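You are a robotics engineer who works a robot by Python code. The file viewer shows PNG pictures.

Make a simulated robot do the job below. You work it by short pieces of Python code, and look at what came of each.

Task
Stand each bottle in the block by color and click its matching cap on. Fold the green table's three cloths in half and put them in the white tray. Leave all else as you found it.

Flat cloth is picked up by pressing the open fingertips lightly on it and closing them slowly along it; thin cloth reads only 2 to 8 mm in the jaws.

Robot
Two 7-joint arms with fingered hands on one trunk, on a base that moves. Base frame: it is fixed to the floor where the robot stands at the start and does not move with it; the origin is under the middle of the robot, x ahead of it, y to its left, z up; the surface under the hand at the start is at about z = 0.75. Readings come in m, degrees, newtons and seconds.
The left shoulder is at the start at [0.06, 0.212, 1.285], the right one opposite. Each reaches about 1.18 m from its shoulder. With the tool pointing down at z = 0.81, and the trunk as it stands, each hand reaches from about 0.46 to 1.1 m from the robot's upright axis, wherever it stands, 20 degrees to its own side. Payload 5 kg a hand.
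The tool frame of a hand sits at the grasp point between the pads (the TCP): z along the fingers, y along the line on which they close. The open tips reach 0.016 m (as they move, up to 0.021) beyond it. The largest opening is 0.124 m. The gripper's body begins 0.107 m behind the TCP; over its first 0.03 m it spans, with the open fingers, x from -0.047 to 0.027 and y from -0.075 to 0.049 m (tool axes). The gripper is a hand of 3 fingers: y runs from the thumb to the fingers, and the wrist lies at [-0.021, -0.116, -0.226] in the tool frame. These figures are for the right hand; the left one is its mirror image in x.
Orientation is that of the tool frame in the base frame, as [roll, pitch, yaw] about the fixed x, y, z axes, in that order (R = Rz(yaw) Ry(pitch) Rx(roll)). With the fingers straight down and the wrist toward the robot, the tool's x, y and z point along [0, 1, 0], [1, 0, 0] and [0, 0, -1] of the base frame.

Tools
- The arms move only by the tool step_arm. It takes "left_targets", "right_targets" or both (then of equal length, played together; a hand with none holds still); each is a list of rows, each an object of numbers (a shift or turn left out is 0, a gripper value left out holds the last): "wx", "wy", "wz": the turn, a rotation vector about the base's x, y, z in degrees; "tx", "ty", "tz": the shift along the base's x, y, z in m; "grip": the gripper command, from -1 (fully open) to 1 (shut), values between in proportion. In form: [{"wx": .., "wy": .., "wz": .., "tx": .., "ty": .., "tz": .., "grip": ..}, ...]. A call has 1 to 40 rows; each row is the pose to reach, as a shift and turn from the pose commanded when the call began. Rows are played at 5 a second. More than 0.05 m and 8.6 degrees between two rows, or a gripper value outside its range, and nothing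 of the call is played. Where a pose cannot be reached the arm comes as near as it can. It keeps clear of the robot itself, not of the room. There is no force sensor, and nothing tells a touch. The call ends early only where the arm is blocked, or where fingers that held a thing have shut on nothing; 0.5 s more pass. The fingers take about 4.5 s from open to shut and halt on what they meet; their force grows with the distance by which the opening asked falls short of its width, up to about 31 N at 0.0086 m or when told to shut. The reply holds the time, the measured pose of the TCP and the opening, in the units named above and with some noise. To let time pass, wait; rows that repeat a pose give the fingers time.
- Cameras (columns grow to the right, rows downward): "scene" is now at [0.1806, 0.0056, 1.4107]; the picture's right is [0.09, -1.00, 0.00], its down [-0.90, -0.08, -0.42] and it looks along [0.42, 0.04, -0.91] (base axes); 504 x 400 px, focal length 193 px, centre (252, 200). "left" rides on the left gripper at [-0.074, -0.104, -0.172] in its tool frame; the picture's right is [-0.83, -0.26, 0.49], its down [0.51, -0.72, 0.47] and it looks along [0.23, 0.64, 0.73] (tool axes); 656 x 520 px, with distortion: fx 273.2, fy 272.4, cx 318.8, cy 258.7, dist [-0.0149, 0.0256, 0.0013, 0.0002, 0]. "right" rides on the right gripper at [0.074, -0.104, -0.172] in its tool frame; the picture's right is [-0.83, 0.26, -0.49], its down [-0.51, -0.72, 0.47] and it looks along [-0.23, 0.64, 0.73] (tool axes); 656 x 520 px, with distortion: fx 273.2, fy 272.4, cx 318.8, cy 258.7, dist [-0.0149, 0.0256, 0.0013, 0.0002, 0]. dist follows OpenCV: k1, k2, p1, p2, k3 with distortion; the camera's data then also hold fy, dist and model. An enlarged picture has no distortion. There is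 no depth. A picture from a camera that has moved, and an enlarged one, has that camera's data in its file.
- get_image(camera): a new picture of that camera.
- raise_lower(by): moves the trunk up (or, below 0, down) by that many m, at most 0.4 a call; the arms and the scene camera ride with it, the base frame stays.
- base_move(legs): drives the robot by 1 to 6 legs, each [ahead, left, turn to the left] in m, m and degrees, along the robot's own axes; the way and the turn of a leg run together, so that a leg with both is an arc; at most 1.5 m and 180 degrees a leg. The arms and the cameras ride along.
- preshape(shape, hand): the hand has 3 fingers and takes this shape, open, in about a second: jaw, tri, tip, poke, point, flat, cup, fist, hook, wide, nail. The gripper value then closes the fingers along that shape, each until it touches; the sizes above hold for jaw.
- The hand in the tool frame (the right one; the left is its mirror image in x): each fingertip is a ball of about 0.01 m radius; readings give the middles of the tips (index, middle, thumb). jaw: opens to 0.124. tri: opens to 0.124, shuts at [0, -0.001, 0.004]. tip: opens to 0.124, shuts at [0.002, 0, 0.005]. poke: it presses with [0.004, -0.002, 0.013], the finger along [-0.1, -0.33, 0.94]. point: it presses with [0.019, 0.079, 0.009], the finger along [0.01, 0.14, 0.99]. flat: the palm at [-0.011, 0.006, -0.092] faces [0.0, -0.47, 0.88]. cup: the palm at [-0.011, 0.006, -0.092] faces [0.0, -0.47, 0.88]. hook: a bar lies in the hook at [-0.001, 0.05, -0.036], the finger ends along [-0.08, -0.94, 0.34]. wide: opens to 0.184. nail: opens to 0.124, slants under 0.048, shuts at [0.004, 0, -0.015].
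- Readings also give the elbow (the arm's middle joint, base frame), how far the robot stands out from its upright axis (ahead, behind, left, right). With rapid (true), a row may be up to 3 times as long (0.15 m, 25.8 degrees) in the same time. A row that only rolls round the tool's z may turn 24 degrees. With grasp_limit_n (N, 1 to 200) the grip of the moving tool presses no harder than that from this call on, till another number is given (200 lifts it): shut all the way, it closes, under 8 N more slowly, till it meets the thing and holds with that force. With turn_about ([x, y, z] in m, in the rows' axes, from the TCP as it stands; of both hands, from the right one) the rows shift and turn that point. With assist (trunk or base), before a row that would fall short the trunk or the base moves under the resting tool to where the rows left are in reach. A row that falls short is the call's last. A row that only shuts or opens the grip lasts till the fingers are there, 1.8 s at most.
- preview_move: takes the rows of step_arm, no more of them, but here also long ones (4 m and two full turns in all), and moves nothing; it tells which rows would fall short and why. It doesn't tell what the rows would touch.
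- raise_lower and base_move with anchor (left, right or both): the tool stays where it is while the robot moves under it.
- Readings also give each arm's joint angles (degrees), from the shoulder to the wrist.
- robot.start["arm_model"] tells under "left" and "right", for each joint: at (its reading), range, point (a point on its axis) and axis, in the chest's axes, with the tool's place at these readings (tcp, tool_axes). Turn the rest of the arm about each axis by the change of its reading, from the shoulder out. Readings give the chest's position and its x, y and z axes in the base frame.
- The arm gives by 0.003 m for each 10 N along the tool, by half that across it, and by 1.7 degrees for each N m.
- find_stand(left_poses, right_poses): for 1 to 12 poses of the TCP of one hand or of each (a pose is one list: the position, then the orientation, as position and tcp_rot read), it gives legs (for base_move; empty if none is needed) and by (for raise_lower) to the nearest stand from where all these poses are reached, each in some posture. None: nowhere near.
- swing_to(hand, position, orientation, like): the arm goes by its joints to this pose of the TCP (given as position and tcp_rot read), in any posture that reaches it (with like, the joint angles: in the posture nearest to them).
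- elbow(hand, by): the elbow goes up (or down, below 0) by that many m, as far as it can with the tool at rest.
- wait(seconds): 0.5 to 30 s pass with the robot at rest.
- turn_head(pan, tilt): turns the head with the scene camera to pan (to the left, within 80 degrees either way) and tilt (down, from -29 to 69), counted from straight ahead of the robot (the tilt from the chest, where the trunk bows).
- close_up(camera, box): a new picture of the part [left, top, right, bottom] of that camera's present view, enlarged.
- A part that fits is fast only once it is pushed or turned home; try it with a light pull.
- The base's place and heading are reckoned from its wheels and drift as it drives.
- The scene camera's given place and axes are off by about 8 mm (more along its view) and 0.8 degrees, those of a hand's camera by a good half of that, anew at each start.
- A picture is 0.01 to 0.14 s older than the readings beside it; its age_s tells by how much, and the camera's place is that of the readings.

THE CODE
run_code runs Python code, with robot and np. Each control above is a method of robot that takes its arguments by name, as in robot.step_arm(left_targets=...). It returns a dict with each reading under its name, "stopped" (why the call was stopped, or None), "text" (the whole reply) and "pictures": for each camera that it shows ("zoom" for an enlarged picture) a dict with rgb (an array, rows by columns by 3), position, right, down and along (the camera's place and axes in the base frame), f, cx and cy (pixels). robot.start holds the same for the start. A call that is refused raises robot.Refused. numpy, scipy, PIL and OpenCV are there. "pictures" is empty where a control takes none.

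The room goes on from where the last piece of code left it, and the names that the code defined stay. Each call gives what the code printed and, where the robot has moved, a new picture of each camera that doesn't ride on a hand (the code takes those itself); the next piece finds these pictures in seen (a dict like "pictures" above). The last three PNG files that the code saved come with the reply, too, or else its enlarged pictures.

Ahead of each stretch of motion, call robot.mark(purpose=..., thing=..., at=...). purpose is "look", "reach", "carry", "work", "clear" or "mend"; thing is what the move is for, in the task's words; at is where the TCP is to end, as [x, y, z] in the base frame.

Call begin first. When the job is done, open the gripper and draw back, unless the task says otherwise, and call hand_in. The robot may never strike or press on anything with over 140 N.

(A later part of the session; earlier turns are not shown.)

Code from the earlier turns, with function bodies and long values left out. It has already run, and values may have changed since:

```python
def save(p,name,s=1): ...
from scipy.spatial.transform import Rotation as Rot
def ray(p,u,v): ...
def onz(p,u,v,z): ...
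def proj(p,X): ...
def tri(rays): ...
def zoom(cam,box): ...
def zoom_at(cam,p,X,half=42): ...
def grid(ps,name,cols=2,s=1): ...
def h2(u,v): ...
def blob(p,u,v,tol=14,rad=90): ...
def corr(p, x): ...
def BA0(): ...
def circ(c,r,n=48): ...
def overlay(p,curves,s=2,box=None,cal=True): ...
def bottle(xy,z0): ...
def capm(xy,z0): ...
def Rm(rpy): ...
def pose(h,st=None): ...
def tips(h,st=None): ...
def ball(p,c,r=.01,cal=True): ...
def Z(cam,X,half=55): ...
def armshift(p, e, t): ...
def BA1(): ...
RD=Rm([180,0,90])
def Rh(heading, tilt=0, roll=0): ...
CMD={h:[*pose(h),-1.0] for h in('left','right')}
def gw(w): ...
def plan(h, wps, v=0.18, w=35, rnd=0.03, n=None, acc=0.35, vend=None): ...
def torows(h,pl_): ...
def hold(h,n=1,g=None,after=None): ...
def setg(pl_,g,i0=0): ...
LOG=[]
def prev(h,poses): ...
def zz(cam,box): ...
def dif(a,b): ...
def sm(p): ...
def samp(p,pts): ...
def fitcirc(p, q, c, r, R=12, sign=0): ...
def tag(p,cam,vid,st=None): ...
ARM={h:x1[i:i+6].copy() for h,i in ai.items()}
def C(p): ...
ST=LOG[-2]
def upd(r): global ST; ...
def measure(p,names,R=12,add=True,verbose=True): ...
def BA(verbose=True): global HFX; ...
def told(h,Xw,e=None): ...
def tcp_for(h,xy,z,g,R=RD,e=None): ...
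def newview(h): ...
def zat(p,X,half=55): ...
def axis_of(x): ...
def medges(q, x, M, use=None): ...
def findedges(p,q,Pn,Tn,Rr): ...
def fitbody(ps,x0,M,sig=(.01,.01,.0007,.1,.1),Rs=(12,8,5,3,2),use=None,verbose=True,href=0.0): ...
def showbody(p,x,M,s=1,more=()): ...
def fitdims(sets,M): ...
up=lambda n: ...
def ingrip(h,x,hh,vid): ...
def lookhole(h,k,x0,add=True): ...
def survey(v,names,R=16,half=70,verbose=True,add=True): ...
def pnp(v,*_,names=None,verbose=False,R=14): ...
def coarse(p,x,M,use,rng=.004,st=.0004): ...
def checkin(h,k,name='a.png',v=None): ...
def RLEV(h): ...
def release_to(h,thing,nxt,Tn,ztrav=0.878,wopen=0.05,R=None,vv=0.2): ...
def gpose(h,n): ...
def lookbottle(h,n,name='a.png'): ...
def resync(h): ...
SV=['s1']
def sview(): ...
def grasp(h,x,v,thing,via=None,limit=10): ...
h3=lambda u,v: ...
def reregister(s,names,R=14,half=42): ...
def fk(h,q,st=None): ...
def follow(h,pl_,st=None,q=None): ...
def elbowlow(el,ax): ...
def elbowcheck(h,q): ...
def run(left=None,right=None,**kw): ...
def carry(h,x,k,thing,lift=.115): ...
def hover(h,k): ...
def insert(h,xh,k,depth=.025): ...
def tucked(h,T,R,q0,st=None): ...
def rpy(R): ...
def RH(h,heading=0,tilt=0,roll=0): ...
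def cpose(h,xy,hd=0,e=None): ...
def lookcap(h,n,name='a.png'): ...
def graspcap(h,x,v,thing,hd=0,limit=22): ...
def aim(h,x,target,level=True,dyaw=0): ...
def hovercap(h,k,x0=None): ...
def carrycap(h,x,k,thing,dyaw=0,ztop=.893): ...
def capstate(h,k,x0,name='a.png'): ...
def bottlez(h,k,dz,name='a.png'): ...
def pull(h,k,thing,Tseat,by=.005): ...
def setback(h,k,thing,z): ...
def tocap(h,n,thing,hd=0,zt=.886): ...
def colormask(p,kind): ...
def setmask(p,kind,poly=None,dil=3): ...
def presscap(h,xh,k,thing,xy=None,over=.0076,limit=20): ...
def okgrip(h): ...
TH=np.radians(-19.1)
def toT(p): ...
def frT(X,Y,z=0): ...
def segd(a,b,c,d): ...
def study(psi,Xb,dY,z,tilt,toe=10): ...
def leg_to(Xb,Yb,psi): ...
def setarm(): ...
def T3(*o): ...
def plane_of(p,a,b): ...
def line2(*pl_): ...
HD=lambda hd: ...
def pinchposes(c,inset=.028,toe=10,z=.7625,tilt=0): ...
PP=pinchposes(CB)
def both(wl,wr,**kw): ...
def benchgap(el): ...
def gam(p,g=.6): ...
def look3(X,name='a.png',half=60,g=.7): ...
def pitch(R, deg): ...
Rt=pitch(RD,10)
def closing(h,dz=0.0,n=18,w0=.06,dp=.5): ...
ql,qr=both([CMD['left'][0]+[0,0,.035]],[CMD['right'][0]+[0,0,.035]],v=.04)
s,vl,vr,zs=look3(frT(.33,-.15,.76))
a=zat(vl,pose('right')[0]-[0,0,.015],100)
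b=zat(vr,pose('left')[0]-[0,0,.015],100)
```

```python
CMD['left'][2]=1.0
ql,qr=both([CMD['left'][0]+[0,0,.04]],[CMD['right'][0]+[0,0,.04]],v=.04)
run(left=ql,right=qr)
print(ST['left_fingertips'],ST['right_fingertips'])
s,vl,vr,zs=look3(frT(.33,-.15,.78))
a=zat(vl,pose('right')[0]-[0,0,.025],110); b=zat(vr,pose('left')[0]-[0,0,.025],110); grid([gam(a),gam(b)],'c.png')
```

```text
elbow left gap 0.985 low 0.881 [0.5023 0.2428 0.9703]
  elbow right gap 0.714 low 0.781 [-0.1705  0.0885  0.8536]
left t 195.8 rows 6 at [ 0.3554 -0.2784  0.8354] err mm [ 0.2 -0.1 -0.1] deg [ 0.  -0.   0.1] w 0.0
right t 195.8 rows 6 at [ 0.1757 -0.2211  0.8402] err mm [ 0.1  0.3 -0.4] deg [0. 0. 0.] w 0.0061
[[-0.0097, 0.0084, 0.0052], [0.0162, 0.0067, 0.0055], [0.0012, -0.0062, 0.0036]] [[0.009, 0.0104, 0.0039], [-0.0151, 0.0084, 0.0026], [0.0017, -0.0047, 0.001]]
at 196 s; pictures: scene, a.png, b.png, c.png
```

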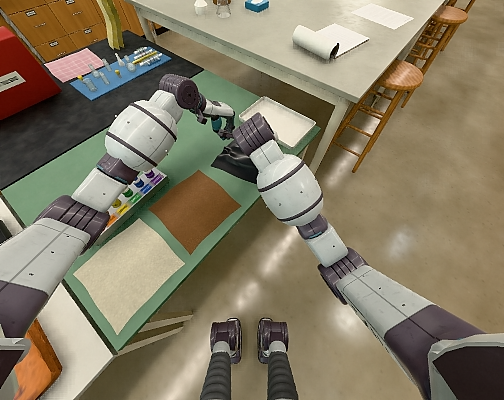

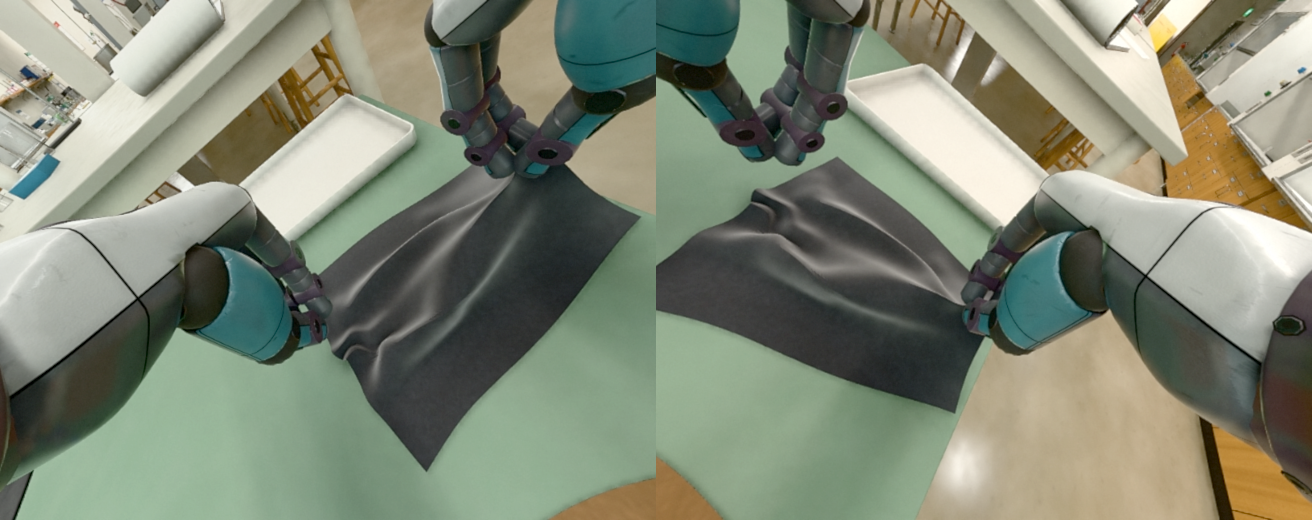

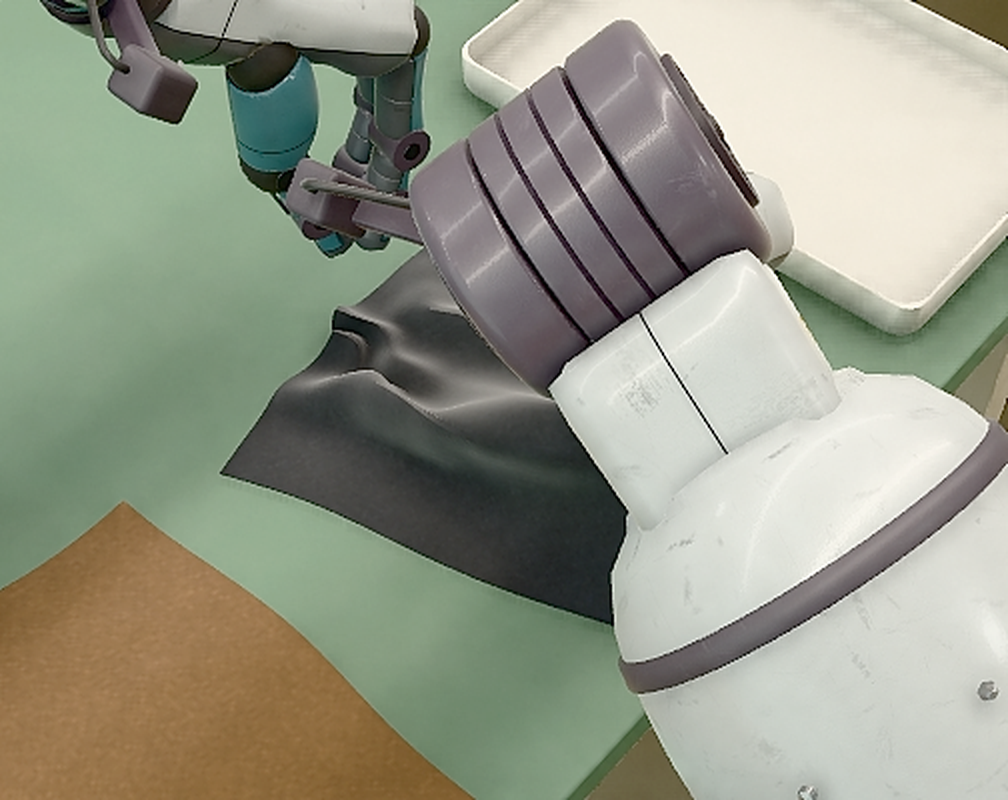

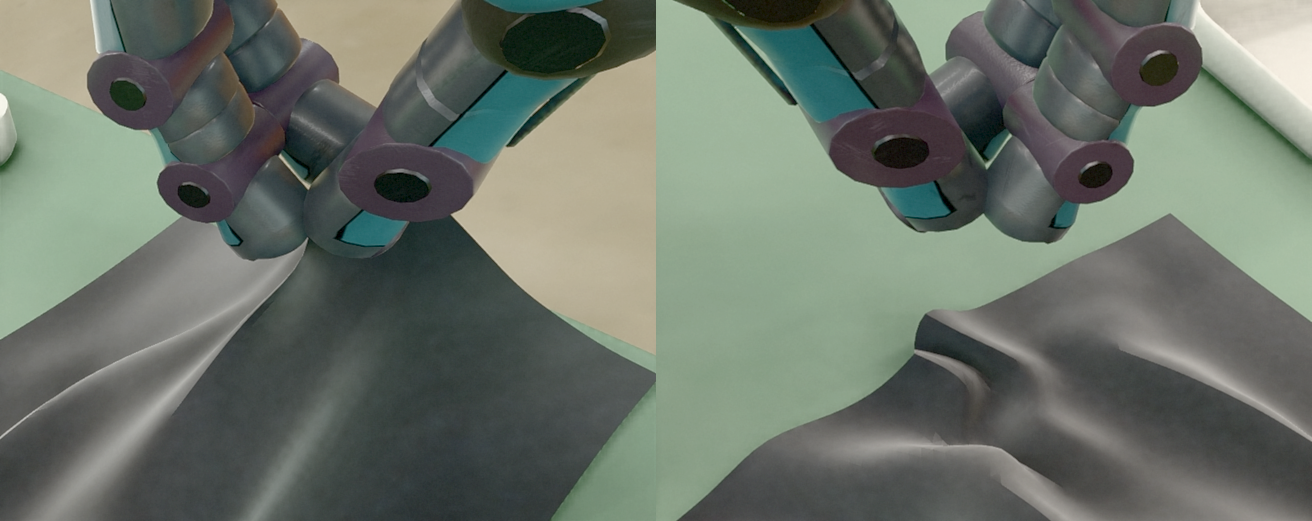

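```python
X0=frT(.43,-.15,.76)
za=zat(vr,X0,125); zb=zat(s,X0,42); zc_=zat(vl,X0,130)
save(gam(za,.6),'a.png',2); save(gam(zb,.6),'b.png',2); save(gam(zc_,.6),'c.png',2)
```

```text
at 196 s; pictures: a.png, b.png, c.png
```

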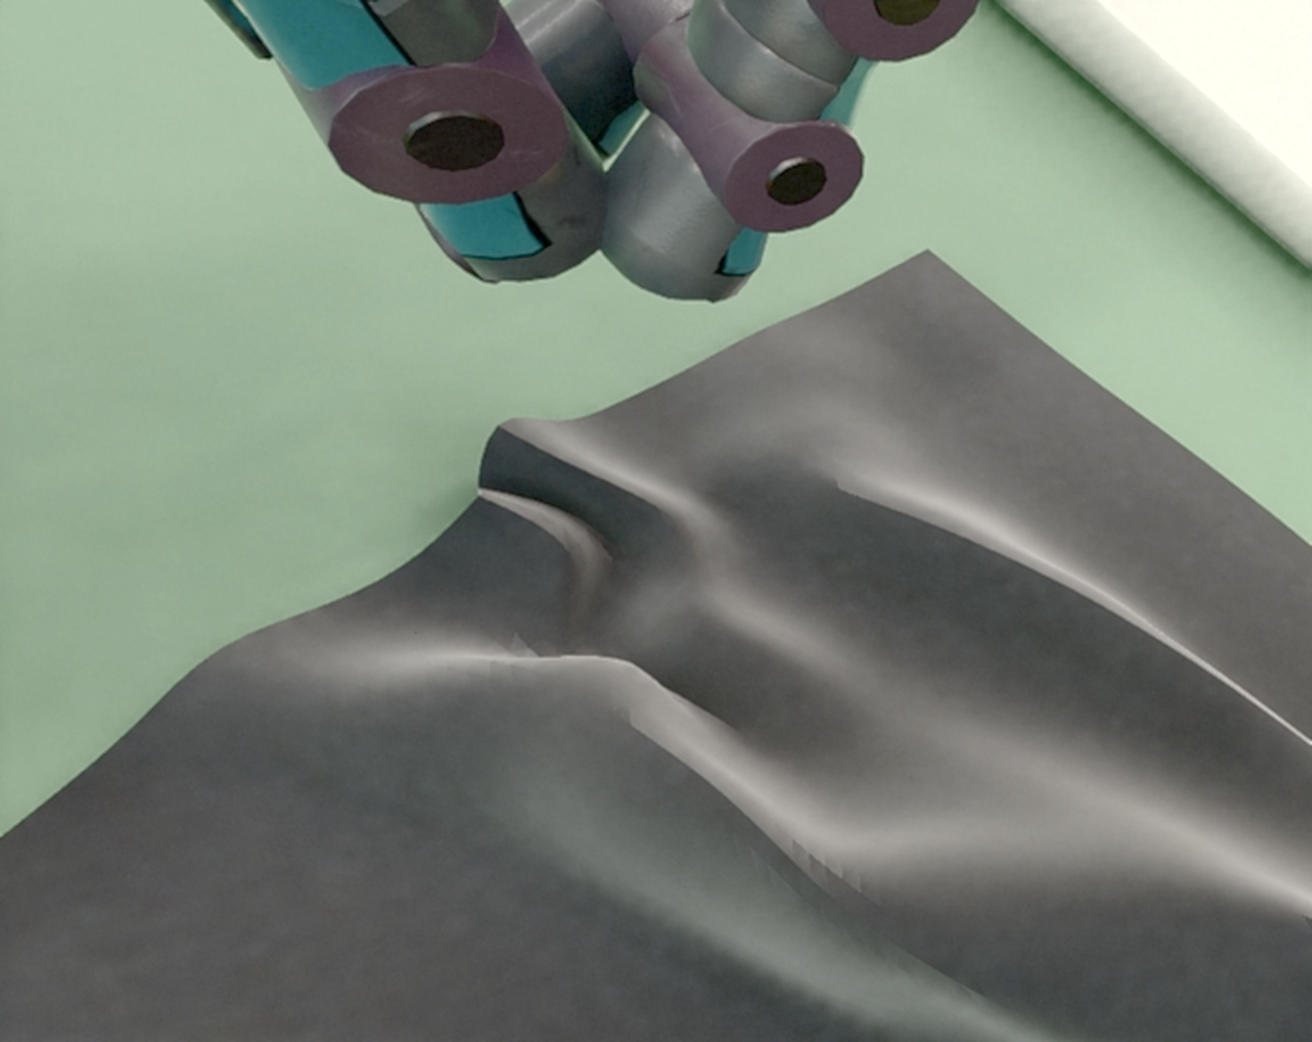

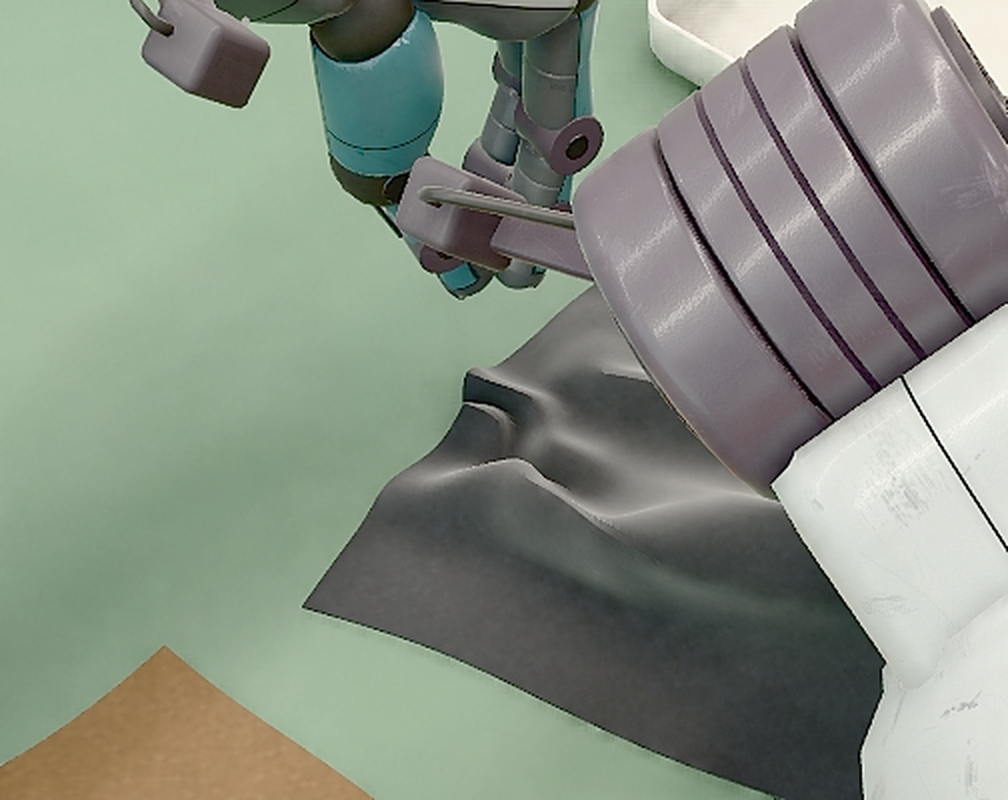

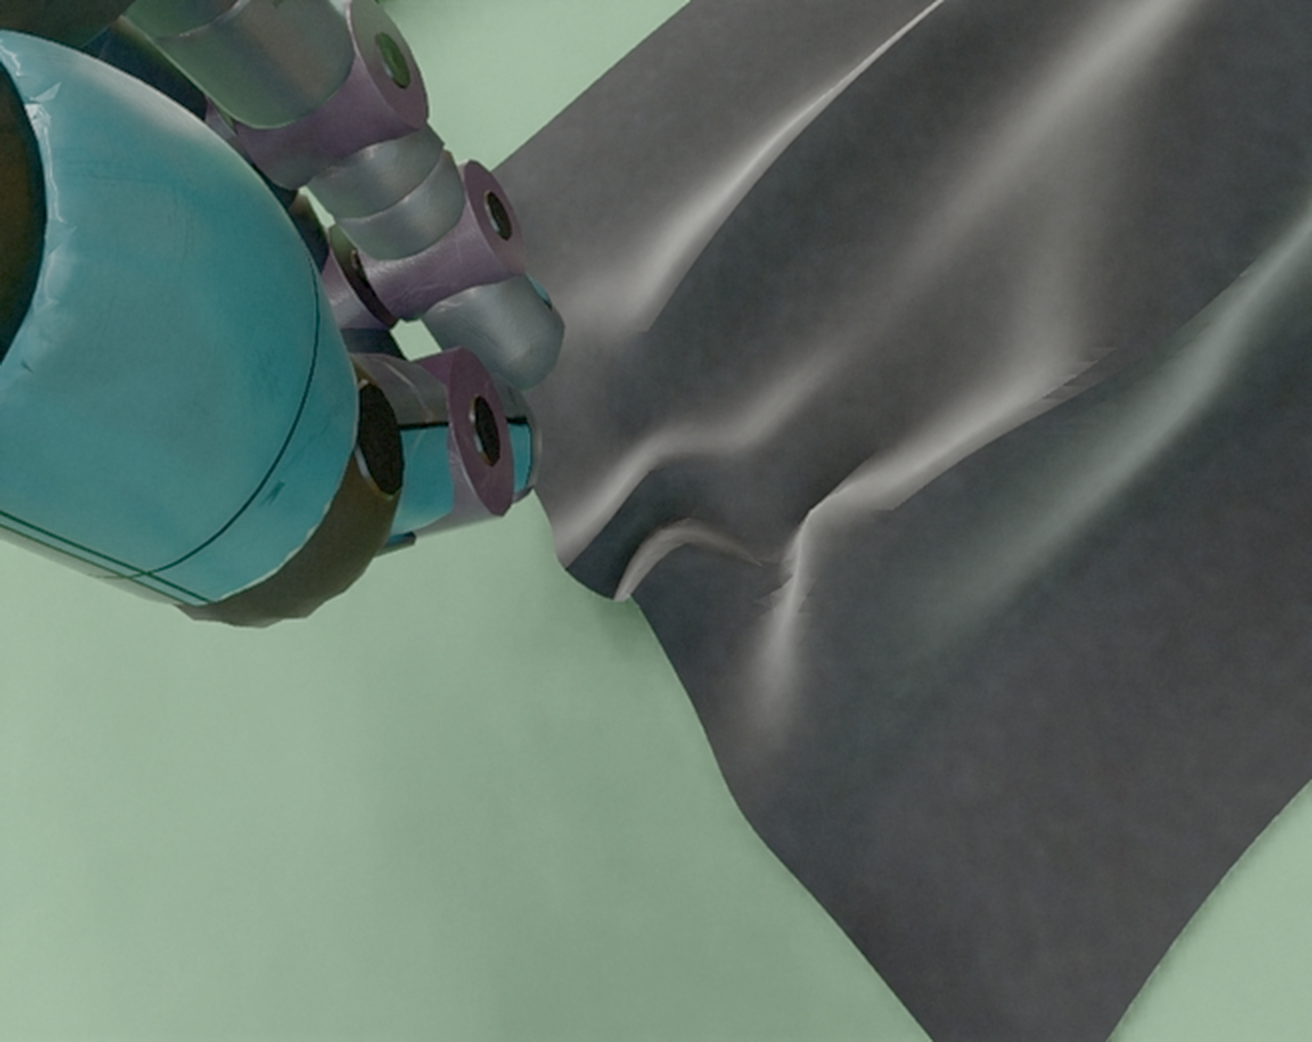

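```python
print('ridge top edge',T3((za,*h2(500,425)),(zb,*h2(467,372)),(zc_,*h2(565,568))))
print('ridge 2nd',T3((za,*h2(478,492)),(zb,*h2(462,404)),(zc_,*h2(620,600))))
print('ridge inner',T3((za,*h2(672,510)),(zb,*h2(530,402)),(zc_,*h2(660,460))))
print('crest L',T3((za,*h2(632,662)),(zb,*h2(522,460)),(zc_,*h2(812,512))))
print('crest R',T3((za,*h2(838,482)),(zb,*h2(604,371)),(zc_,*h2(648,330))))
print('edge bend',T3((za,*h2(235,640)),(zb,*h2(385,487)),(zc_,*h2(742,812))))
print('far-left',toT(onz(C(zb),*h2(302,607),.7507)),toT(onz(C(vl),427,471,.7507)))
print('far-right',toT(onz(C(za),*h2(928,249),.7507)))
print('near-left',T3((vr,955-656,413),(vl,641,216)))
print(toT(pose('left')[0]+ARM['left'][:3]),toT(pose('right')[0]+ARM['right'][:3]))
```

```text
ridge top edge (array([ 0.4493, -0.1499,  0.7641]), array([0.9, 1.3, 1. ]))
ridge 2nd (array([ 0.4442, -0.1409,  0.7582]), array([0.9, 1.3, 1.1]))
ridge inner (array([ 0.4229, -0.157 ,  0.7625]), array([1.6, 2.8, 1.6]))
crest L (array([ 0.4022, -0.1301,  0.7671]), array([0.7, 1.4, 1. ]))
crest R (array([ 0.4109, -0.182 ,  0.7649]), array([1.4, 1.2, 0.6]))
edge bend (array([ 0.4461, -0.1016,  0.7464]), array([2.3, 2.5, 1.8]))
far-left [ 0.4266 -0.0382  0.7507] [ 0.4269 -0.0418  0.7507]
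far-right [ 0.4554 -0.2537  0.7507]
near-left (array([ 0.1874, -0.1048,  0.7547]), array([0.4, 0.4]))
[ 0.4287 -0.1473  0.8378] [ 0.2372 -0.151   0.838 ]
at 196 s; pictures: none, as the robot has not moved
```

```python
Rl=pitch(PP['left'][1],0.5); Tl=told('left',frT(.430,-.146,.7622))
robot.mark(purpose='mend',thing='black cloth',at=Tl.tolist())
q=plan('left',[(Tl+[0,0,.03],Rl),Tl],n=11,v=.06); setg(q,gw(.044))
run(left=q); print(ST['left_fingertips'],(tips('left')+ARM['left'][:3])[:,2])
vr=newview('right'); a0=zat(vr,pose('left')[0],100)
def closing(h,n=14,w0=.044,dz=-.001):
    p,R,_=CMD[h]; return [[p+[0,0,dz*np.clip((i+1-n/2)/(n/2),0,1)],R,gw(w0*(1-(i+1)/n))] for i in range(n)]+[[p+[0,0,dz],R,1.0]]
run(left=closing('left'),grasp_limit_n=20); print(ST['left_fingertips'])
vr=newview('right'); a1=zat(vr,pose('left')[0],100); vl=newview('left'); a2=zat(vl,pose('left')[0],90)
grid([gam(a0),gam(a1),gam(a2)],'a.png')
```

```text
elbow left gap 0.985 low 0.870 [0.4865 0.2539 0.9493]
left t 198.3 rows 11 at [ 0.3574 -0.2774  0.7635] err mm [0.4 0.2 3.7] deg [0.1 0.  0.2] w 0.0432
[[-0.0077, 0.0328, 0.005], [0.0154, 0.0319, 0.0051], [0.0002, -0.0328, 0.0045]] [0.7611 0.7609 0.7612]
  elbow left gap 0.990 low 0.870 [0.4849 0.2542 0.9493]
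left t 203.2 rows 15 at [ 0.3563 -0.279   0.7624] err mm [-0.7 -1.4  3.6] deg [-0.3  0.1  0.2] w 0.0095
[[-0.0083, 0.0129, 0.0043], [0.016, 0.0141, 0.0046], [-0.0001, -0.0081, 0.001]]
at 203 s; pictures: scene, a.png
```

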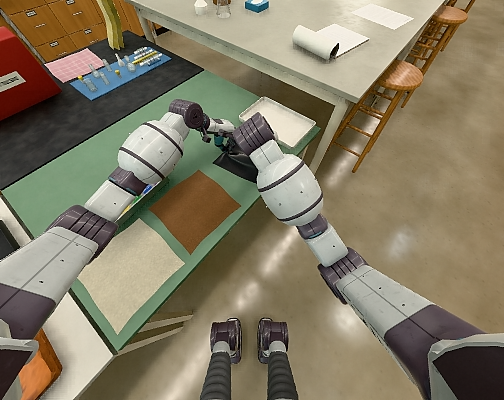

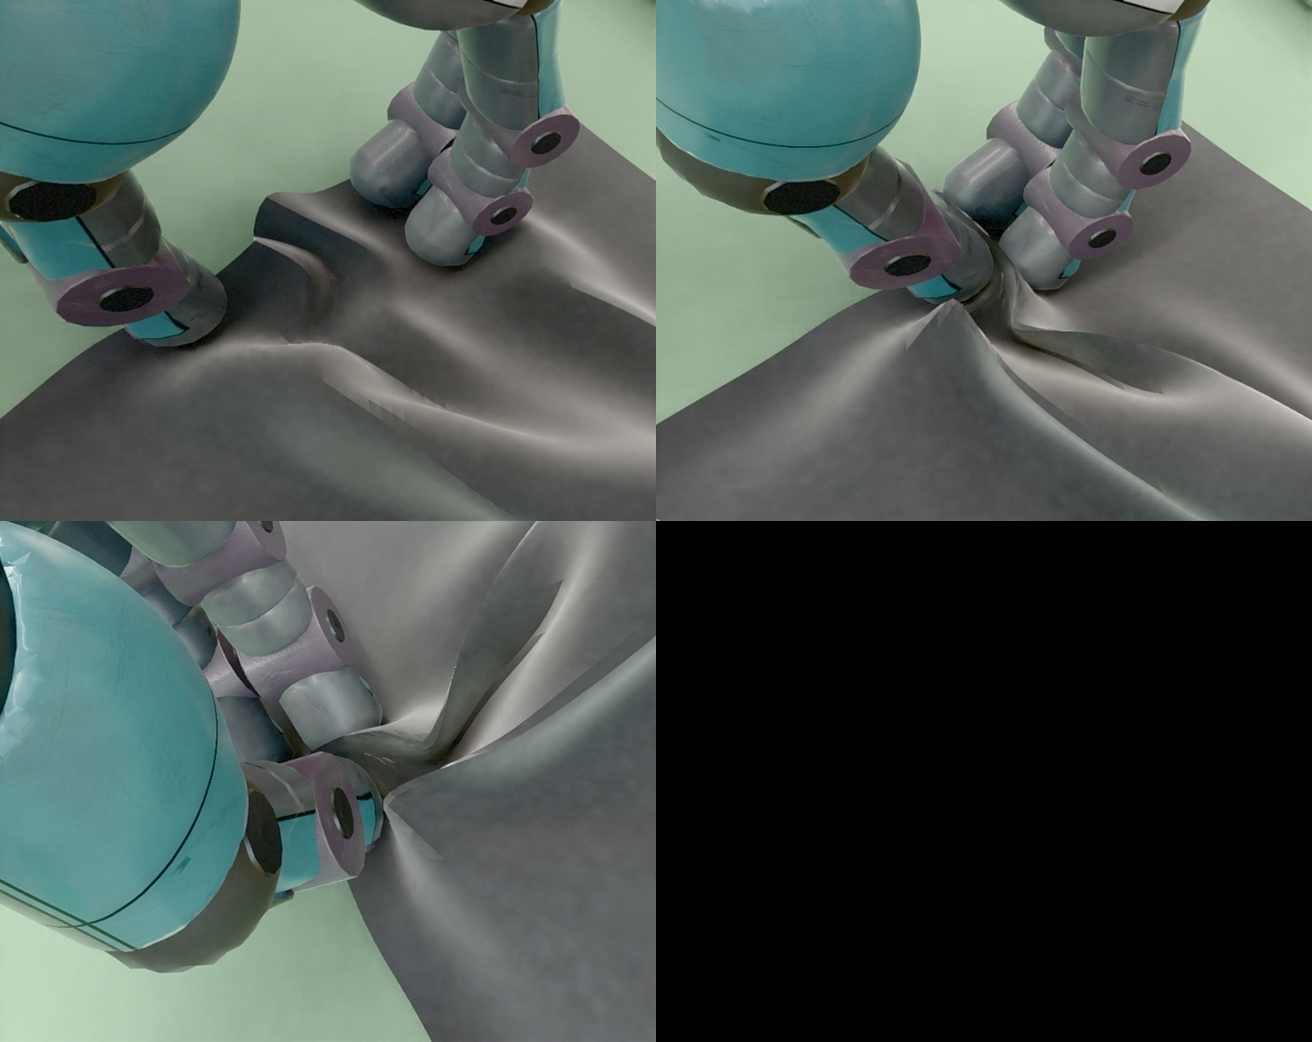

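```python
Tl=told('left',frT(.431,-.148,.925)); Tr=told('right',frT(.237,-.151,.925))
robot.mark(purpose='work',thing='black cloth',at=Tr.tolist())
ql=plan('left',[Tl],v=.06); n=len(ql); qr=hold('right',5)+plan('right',[Tr],n=n-5)
run(left=ql,right=qr)
print(ST['left_fingertips'],ST['right_fingertips'])
s,vl,vr,zs=look3(frT(.33,-.15,.84))
```

```text
elbow left gap 0.970 low 0.872 [0.5161 0.2228 0.9999]
  elbow right gap 0.671 low 0.787 [-0.1407  0.0538  0.8757]
left t 206.6 rows 15 at [ 0.3571 -0.2796  0.9229] err mm [-0.2  0.2  0.3] deg [0.1 0.  0.3] w 0.0078
right t 206.6 rows 15 at [ 0.1754 -0.221   0.9276] err mm [-0.1  0.1  0.4] deg [-0.1  0.  -0. ] w 0.0061
[[-0.0091, 0.0122, 0.0036], [0.0153, 0.0133, 0.0031], [-0.0007, -0.0071, 0.002]] [[0.009, 0.0104, 0.0039], [-0.0151, 0.0084, 0.0026], [0.0017, -0.0047, 0.001]]
at 208 s; pictures: scene, a.png, b.png
```

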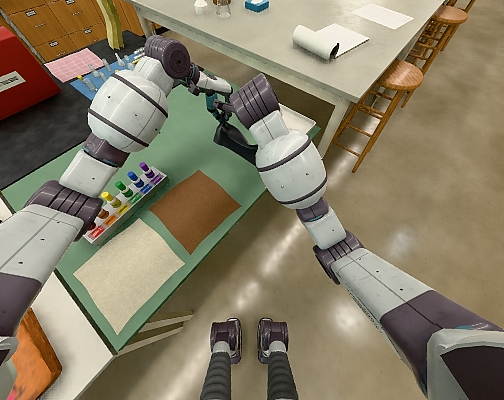

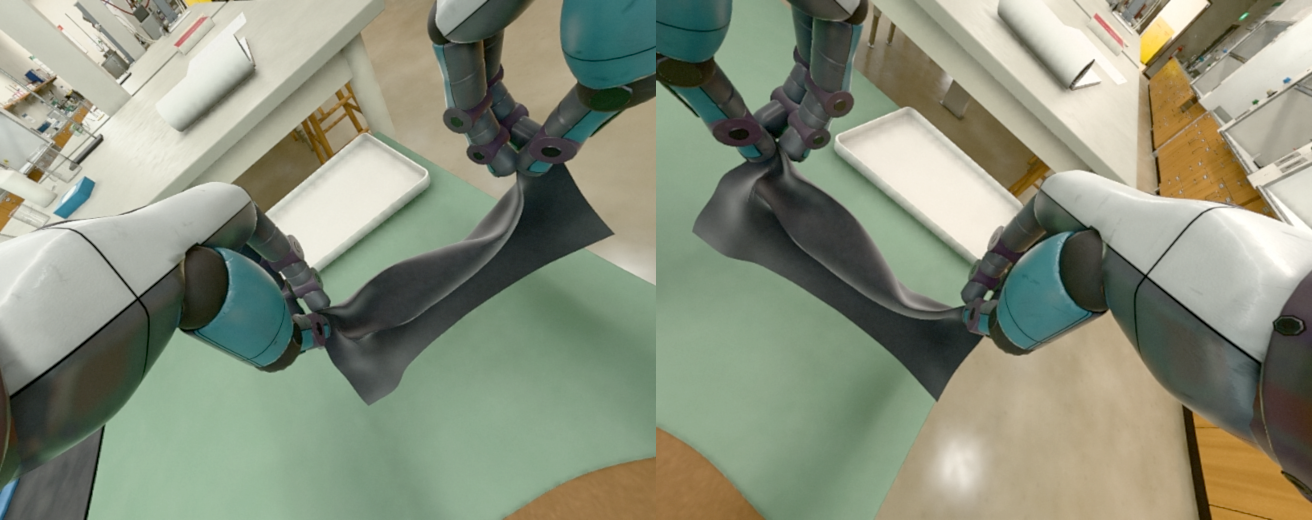

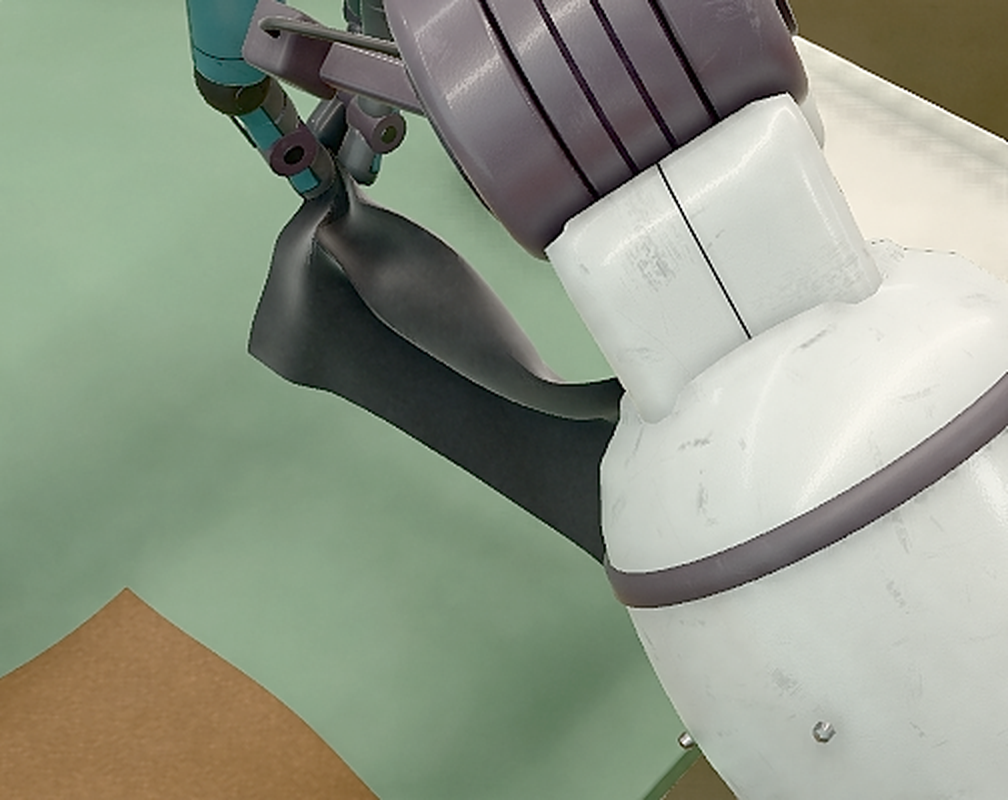

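```python
X0=frT(.335,-.15,.87)
za=zat(vr,X0,190); zc_=zat(vl,X0,190)
save(gam(za,.6),'a.png',2); save(gam(zc_,.6),'c.png',2)
print('far-left',T3((vr,693-656,231),(vl,368,406),(zs,*h2(248,351))))
print('near-left',T3((vr,938-656,402),(vl,613,234)))
```

```text
far-left (array([ 0.4483, -0.0991,  0.8354]), array([0.5, 0.9, 0.6]))
near-left (array([ 0.2005, -0.1089,  0.8256]), array([1., 1.]))
at 208 s; pictures: a.png, c.png
```

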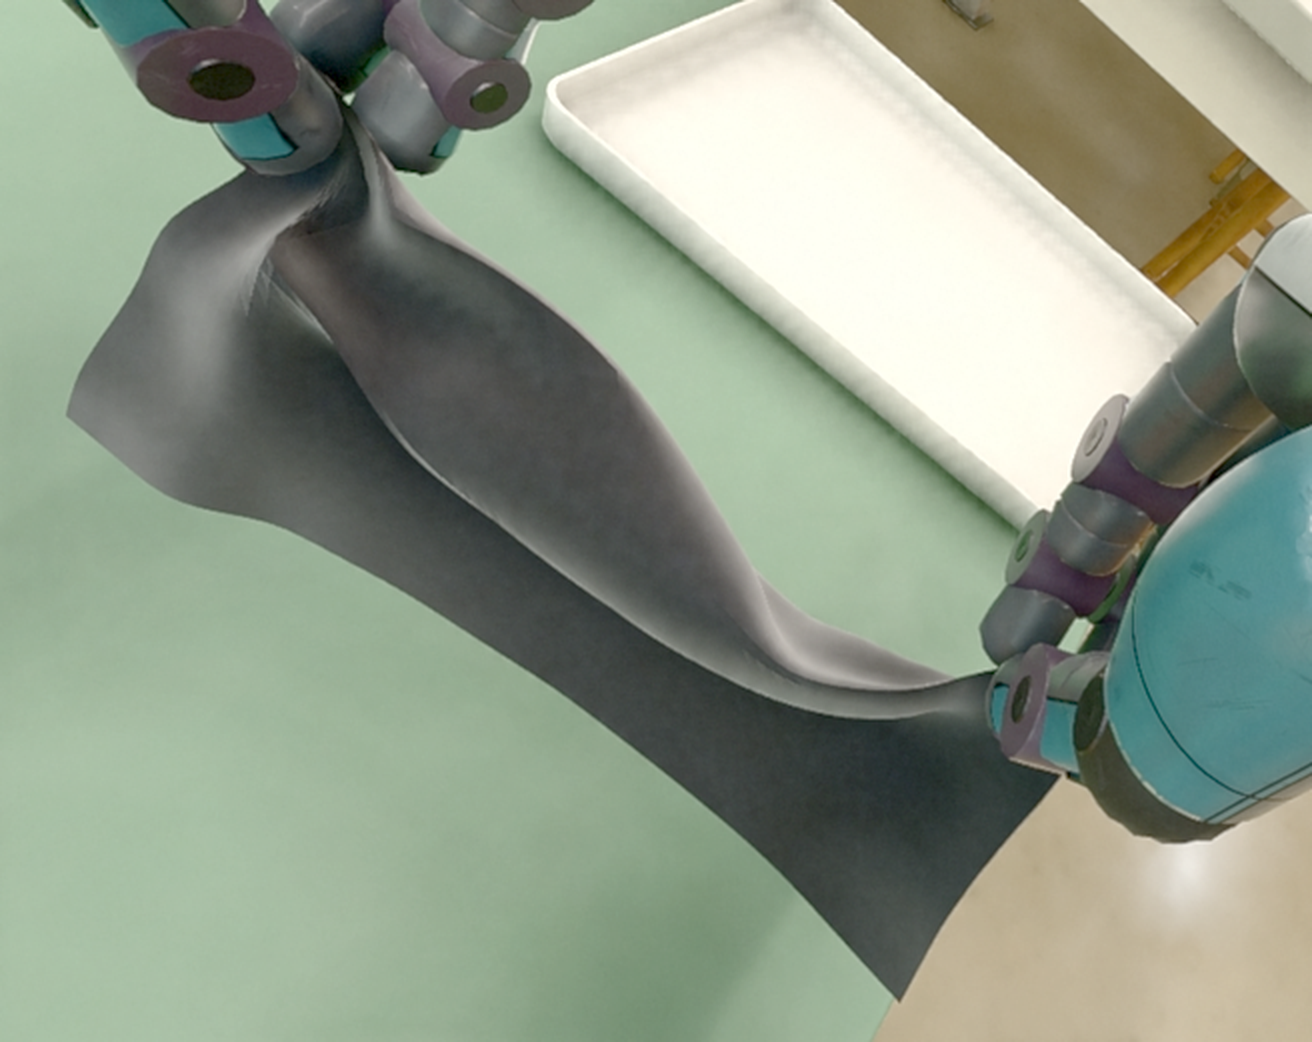

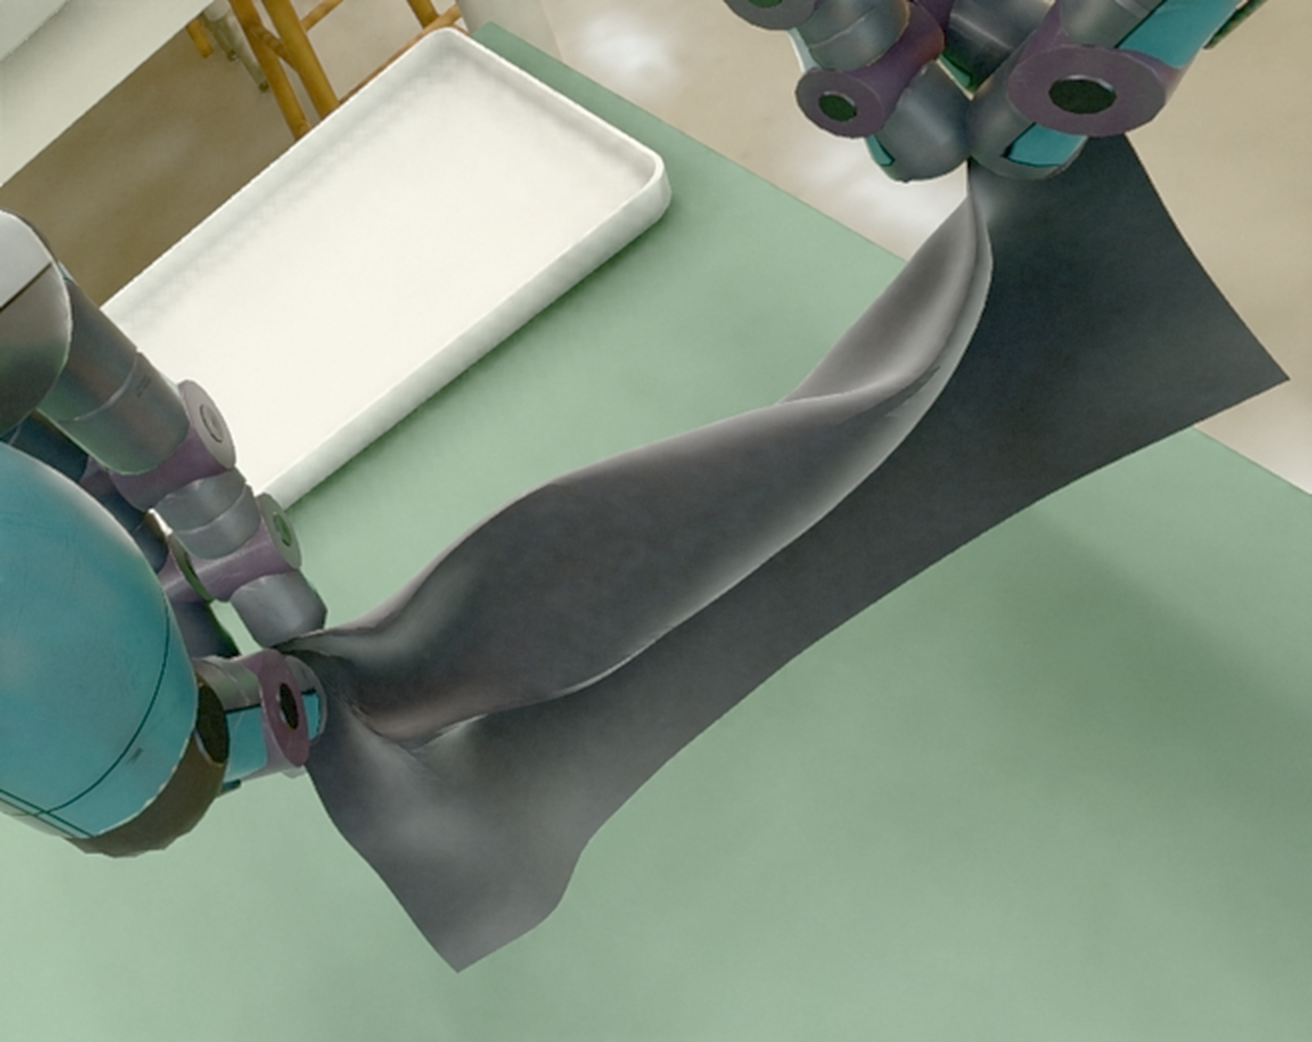

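```python
print('crest kink',T3((za,*h2(618,370)),(zc_,*h2(552,483))))
print('crest end',T3((za,*h2(775,650)),(zc_,*h2(900,388))))
print('lip start',T3((za,*h2(268,258)),(zc_,*h2(412,748))))
print('lip kink',T3((za,*h2(412,452)),(zc_,*h2(605,678))))
print('left pinch',T3((za,*h2(355,120)),(zc_,*h2(305,640))))
print('right pinch',T3((za,*h2(995,672)),(zc_,*h2(968,162))))
def curve3(pa,ca,pb,cb):
    # match two traced curves by least ray distance
    def dens(c): 
        c=np.array(c,float); s=np.r_[0,np.cumsum(np.linalg.norm(np.diff(c,axis=0),axis=1))]; t=np.linspace(0,s[-1],200); return np.stack([np.interp(t,s,c[:,k]) for k in(0,1)],1)
    B=[ray(C(pb),*h2(*u)) for u in dens(cb)]
    for u in ca:
        ra=ray(C(pa),*h2(*u)); best=min((tri([ra,rb]) for rb in B),key=lambda x:x[1][0]); print(np.round(toT(best[0]),3),round(best[1][0]*1000,1))
zs2=zat(s,X0,50); save(gam(zs2,.6),'b.png',2)
```

```text
crest kink (array([ 0.3541, -0.1504,  0.9151]), array([0.3, 0.3]))
crest end (array([ 0.289 , -0.126 ,  0.9059]), array([0., 0.]))
lip start (array([ 0.4117, -0.1211,  0.9122]), array([0.3, 0.3]))
lip kink (array([ 0.3711, -0.115 ,  0.898 ]), array([0.3, 0.3]))
left pinch (array([ 0.4157, -0.1441,  0.9334]), array([0.1, 0.1]))
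right pinch (array([ 0.2471, -0.1521,  0.9153]), array([1.1, 1.1]))
at 208 s; pictures: b.png
```

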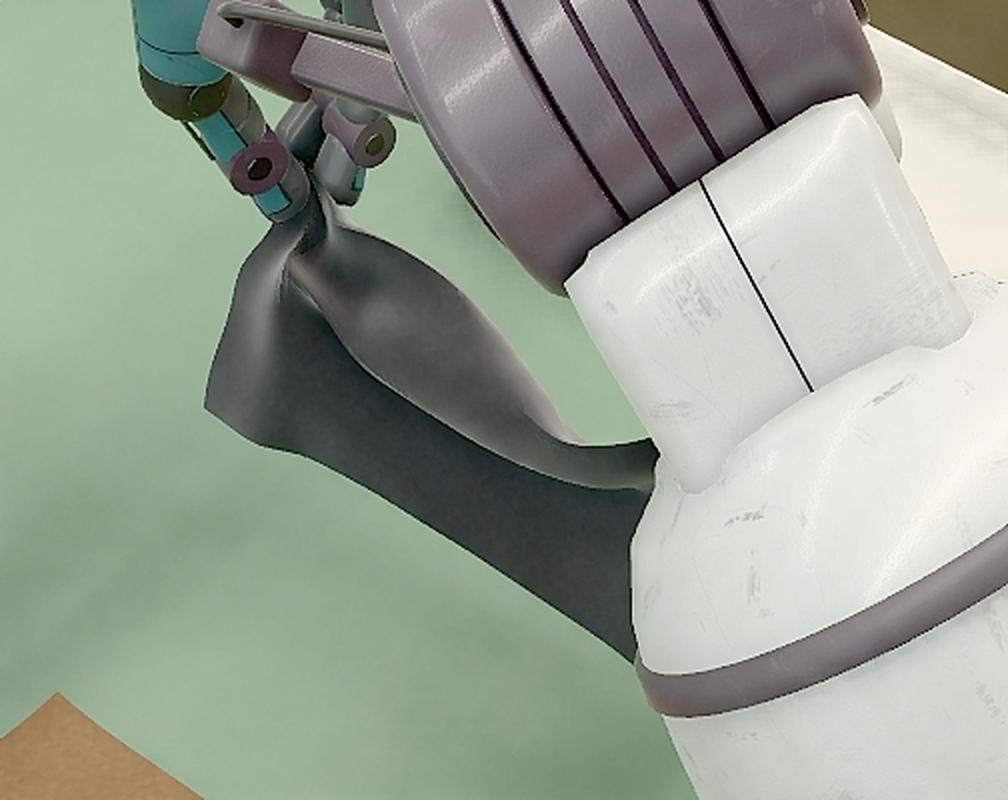

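```python
def shiftT(dX=0,dY=0,z=None,h=None):
    p=CMD[h][0]+frT(dX,dY)
    if z is not None: p[2]=z-ARM[h][2]
    return p
robot.mark(purpose='carry',thing='black cloth',at=frT(.28,-.48,.785).tolist())
ql,qr=both([shiftT(.044,-.03,.858,'left')],[shiftT(.041,-.03,.858,'right')],v=.08)
run(left=ql,right=qr)
def drive(dX,dY):
    a=np.radians(ST['robot x, y, heading'][2]); t=frT(dX,dY)
    r=robot.base_move(legs=[[float(np.cos(a)*t[0]+np.sin(a)*t[1]),float(-np.sin(a)*t[0]+np.cos(a)*t[1]),0]]); upd(r)
    resync('left'); resync('right'); setarm(); x,y,hd=ST['robot x, y, heading']
    print('base',toT([x,y,0])[:2],hd-np.degrees(TH),r['stopped'],[l for l in r['text'].split('\n') if 'short' in l],'t',r['t'],'w',r['left_grip_width'],r['right_grip_width'])
    for h in('left','right'): print(h,toT(pose(h)[0]+ARM[h][:3]),toT(ST[h+'_elbow']))
    SV[0]='s%d'%(len(LOG))
drive(0,-.195)
s,vl,vr,zs=look3(frT(.37,-.38,.8))
```

```text
elbow left gap 0.946 low 0.914 [0.4965 0.204  0.9935]
  elbow right gap 0.673 low 0.806 [-0.1339  0.0597  0.8727]
left t 209.4 rows 7 at [ 0.3894 -0.323   0.8549] err mm [ 0.3 -0.4 -0.7] deg [0.2 0.1 0.2] w 0.0078
right t 209.4 rows 7 at [ 0.2047 -0.2627  0.8599] err mm [ 0.2  0.2 -0.3] deg [0.  0.1 0. ] w 0.0061
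base [-0.1534  0.2087] -50.199999999999996 None [] t 211.9 w 0.0078 0.0061
left [ 0.4733 -0.3696  0.8581] [0.4007 0.1631 0.9929]
right [ 0.276  -0.3722  0.8582] [-0.1476 -0.1792  0.8728]
at 212 s; pictures: scene, a.png, b.png
```

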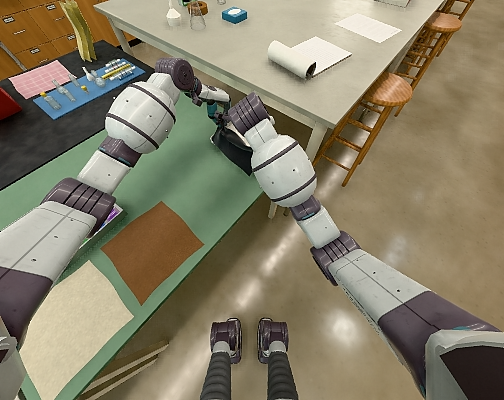

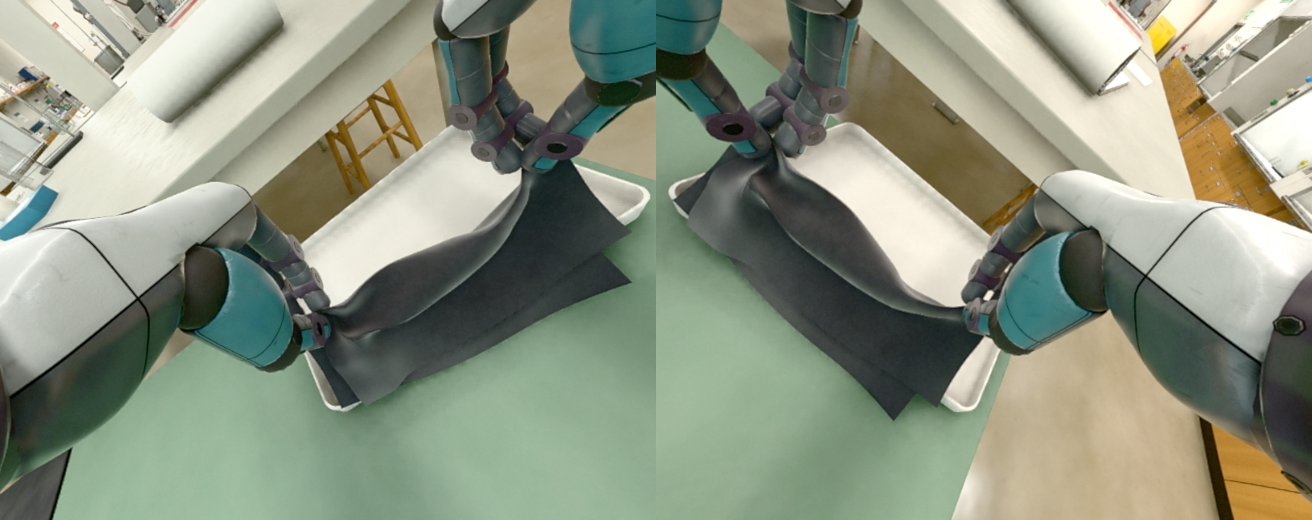

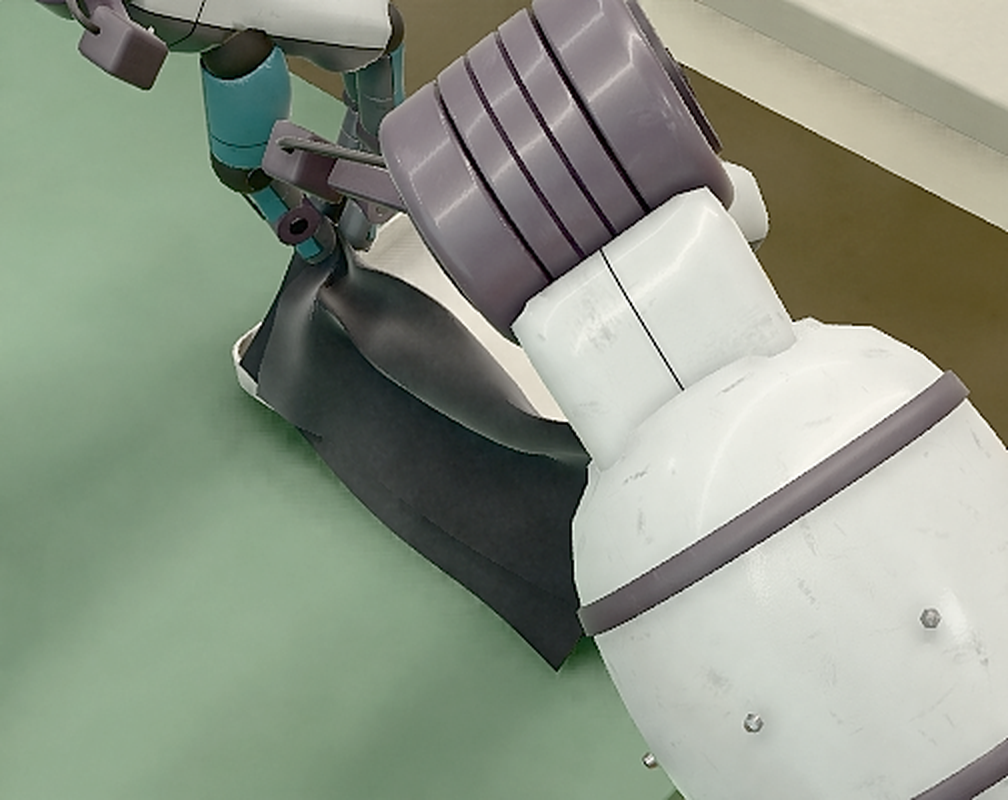

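```python
print('top near',T3((vr,936-656,406),(vl,631,232)))
print('bot near',T3((vr,894-656,421),(vl,631,283),(zs,*h2(558,672))))
print('top far',T3((vr,687-656,225),(vl,369,406),(zs,*h2(259,394))))
print('bot far',T3((vr,674-656,199),(vl,340,407),(zs,*h2(240,363))))
print('tray nl',toT(onz(C(vl),647,195,.776)),toT(onz(C(vr),964-656,411,.776)),'fl',toT(onz(C(vr),669-656,188,.776)),toT(onz(C(vl),333,410,.776)),'fr',toT(onz(C(vr),850-656,123,.776)))
zb=zat(s,frT(.3,-.55,.92),60); 
print('bench',line2(plane_of(zs,h2(690,62),h2(1008,225)),plane_of(vr,(1085-656,160),(925-656,0)),plane_of(vl,(0,250),(390,0))) )
za=zat(vr,frT(.37,-.36,.8),190); zc_=zat(vl,frT(.37,-.36,.8),190)
save(gam(za,.6),'a.png',2); save(gam(zc_,.6),'c.png',2); grid([vl,vr],'b.png')
```

```text
top near (array([ 0.2439, -0.3218,  0.7715]), array([0.1, 0.1]))
bot near (array([ 0.264 , -0.2984,  0.7465]), array([0.2, 0.3, 0.2]))
top far (array([ 0.488 , -0.3189,  0.7759]), array([1.5, 0.6, 0.9]))
bot far (array([ 0.5143, -0.3311,  0.7721]), array([1. , 1.4, 0.9]))
tray nl [ 0.2162 -0.3366  0.776 ] [ 0.2196 -0.3312  0.776 ] fl [ 0.5223 -0.3341  0.776 ] [ 0.5195 -0.3324  0.776 ] fr [ 0.524  -0.5283  0.776 ]
bench [[ 0.2    -0.4898  0.9422]
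 [ 0.5    -0.4308  0.9859]]
at 212 s; pictures: a.png, c.png, b.png
```

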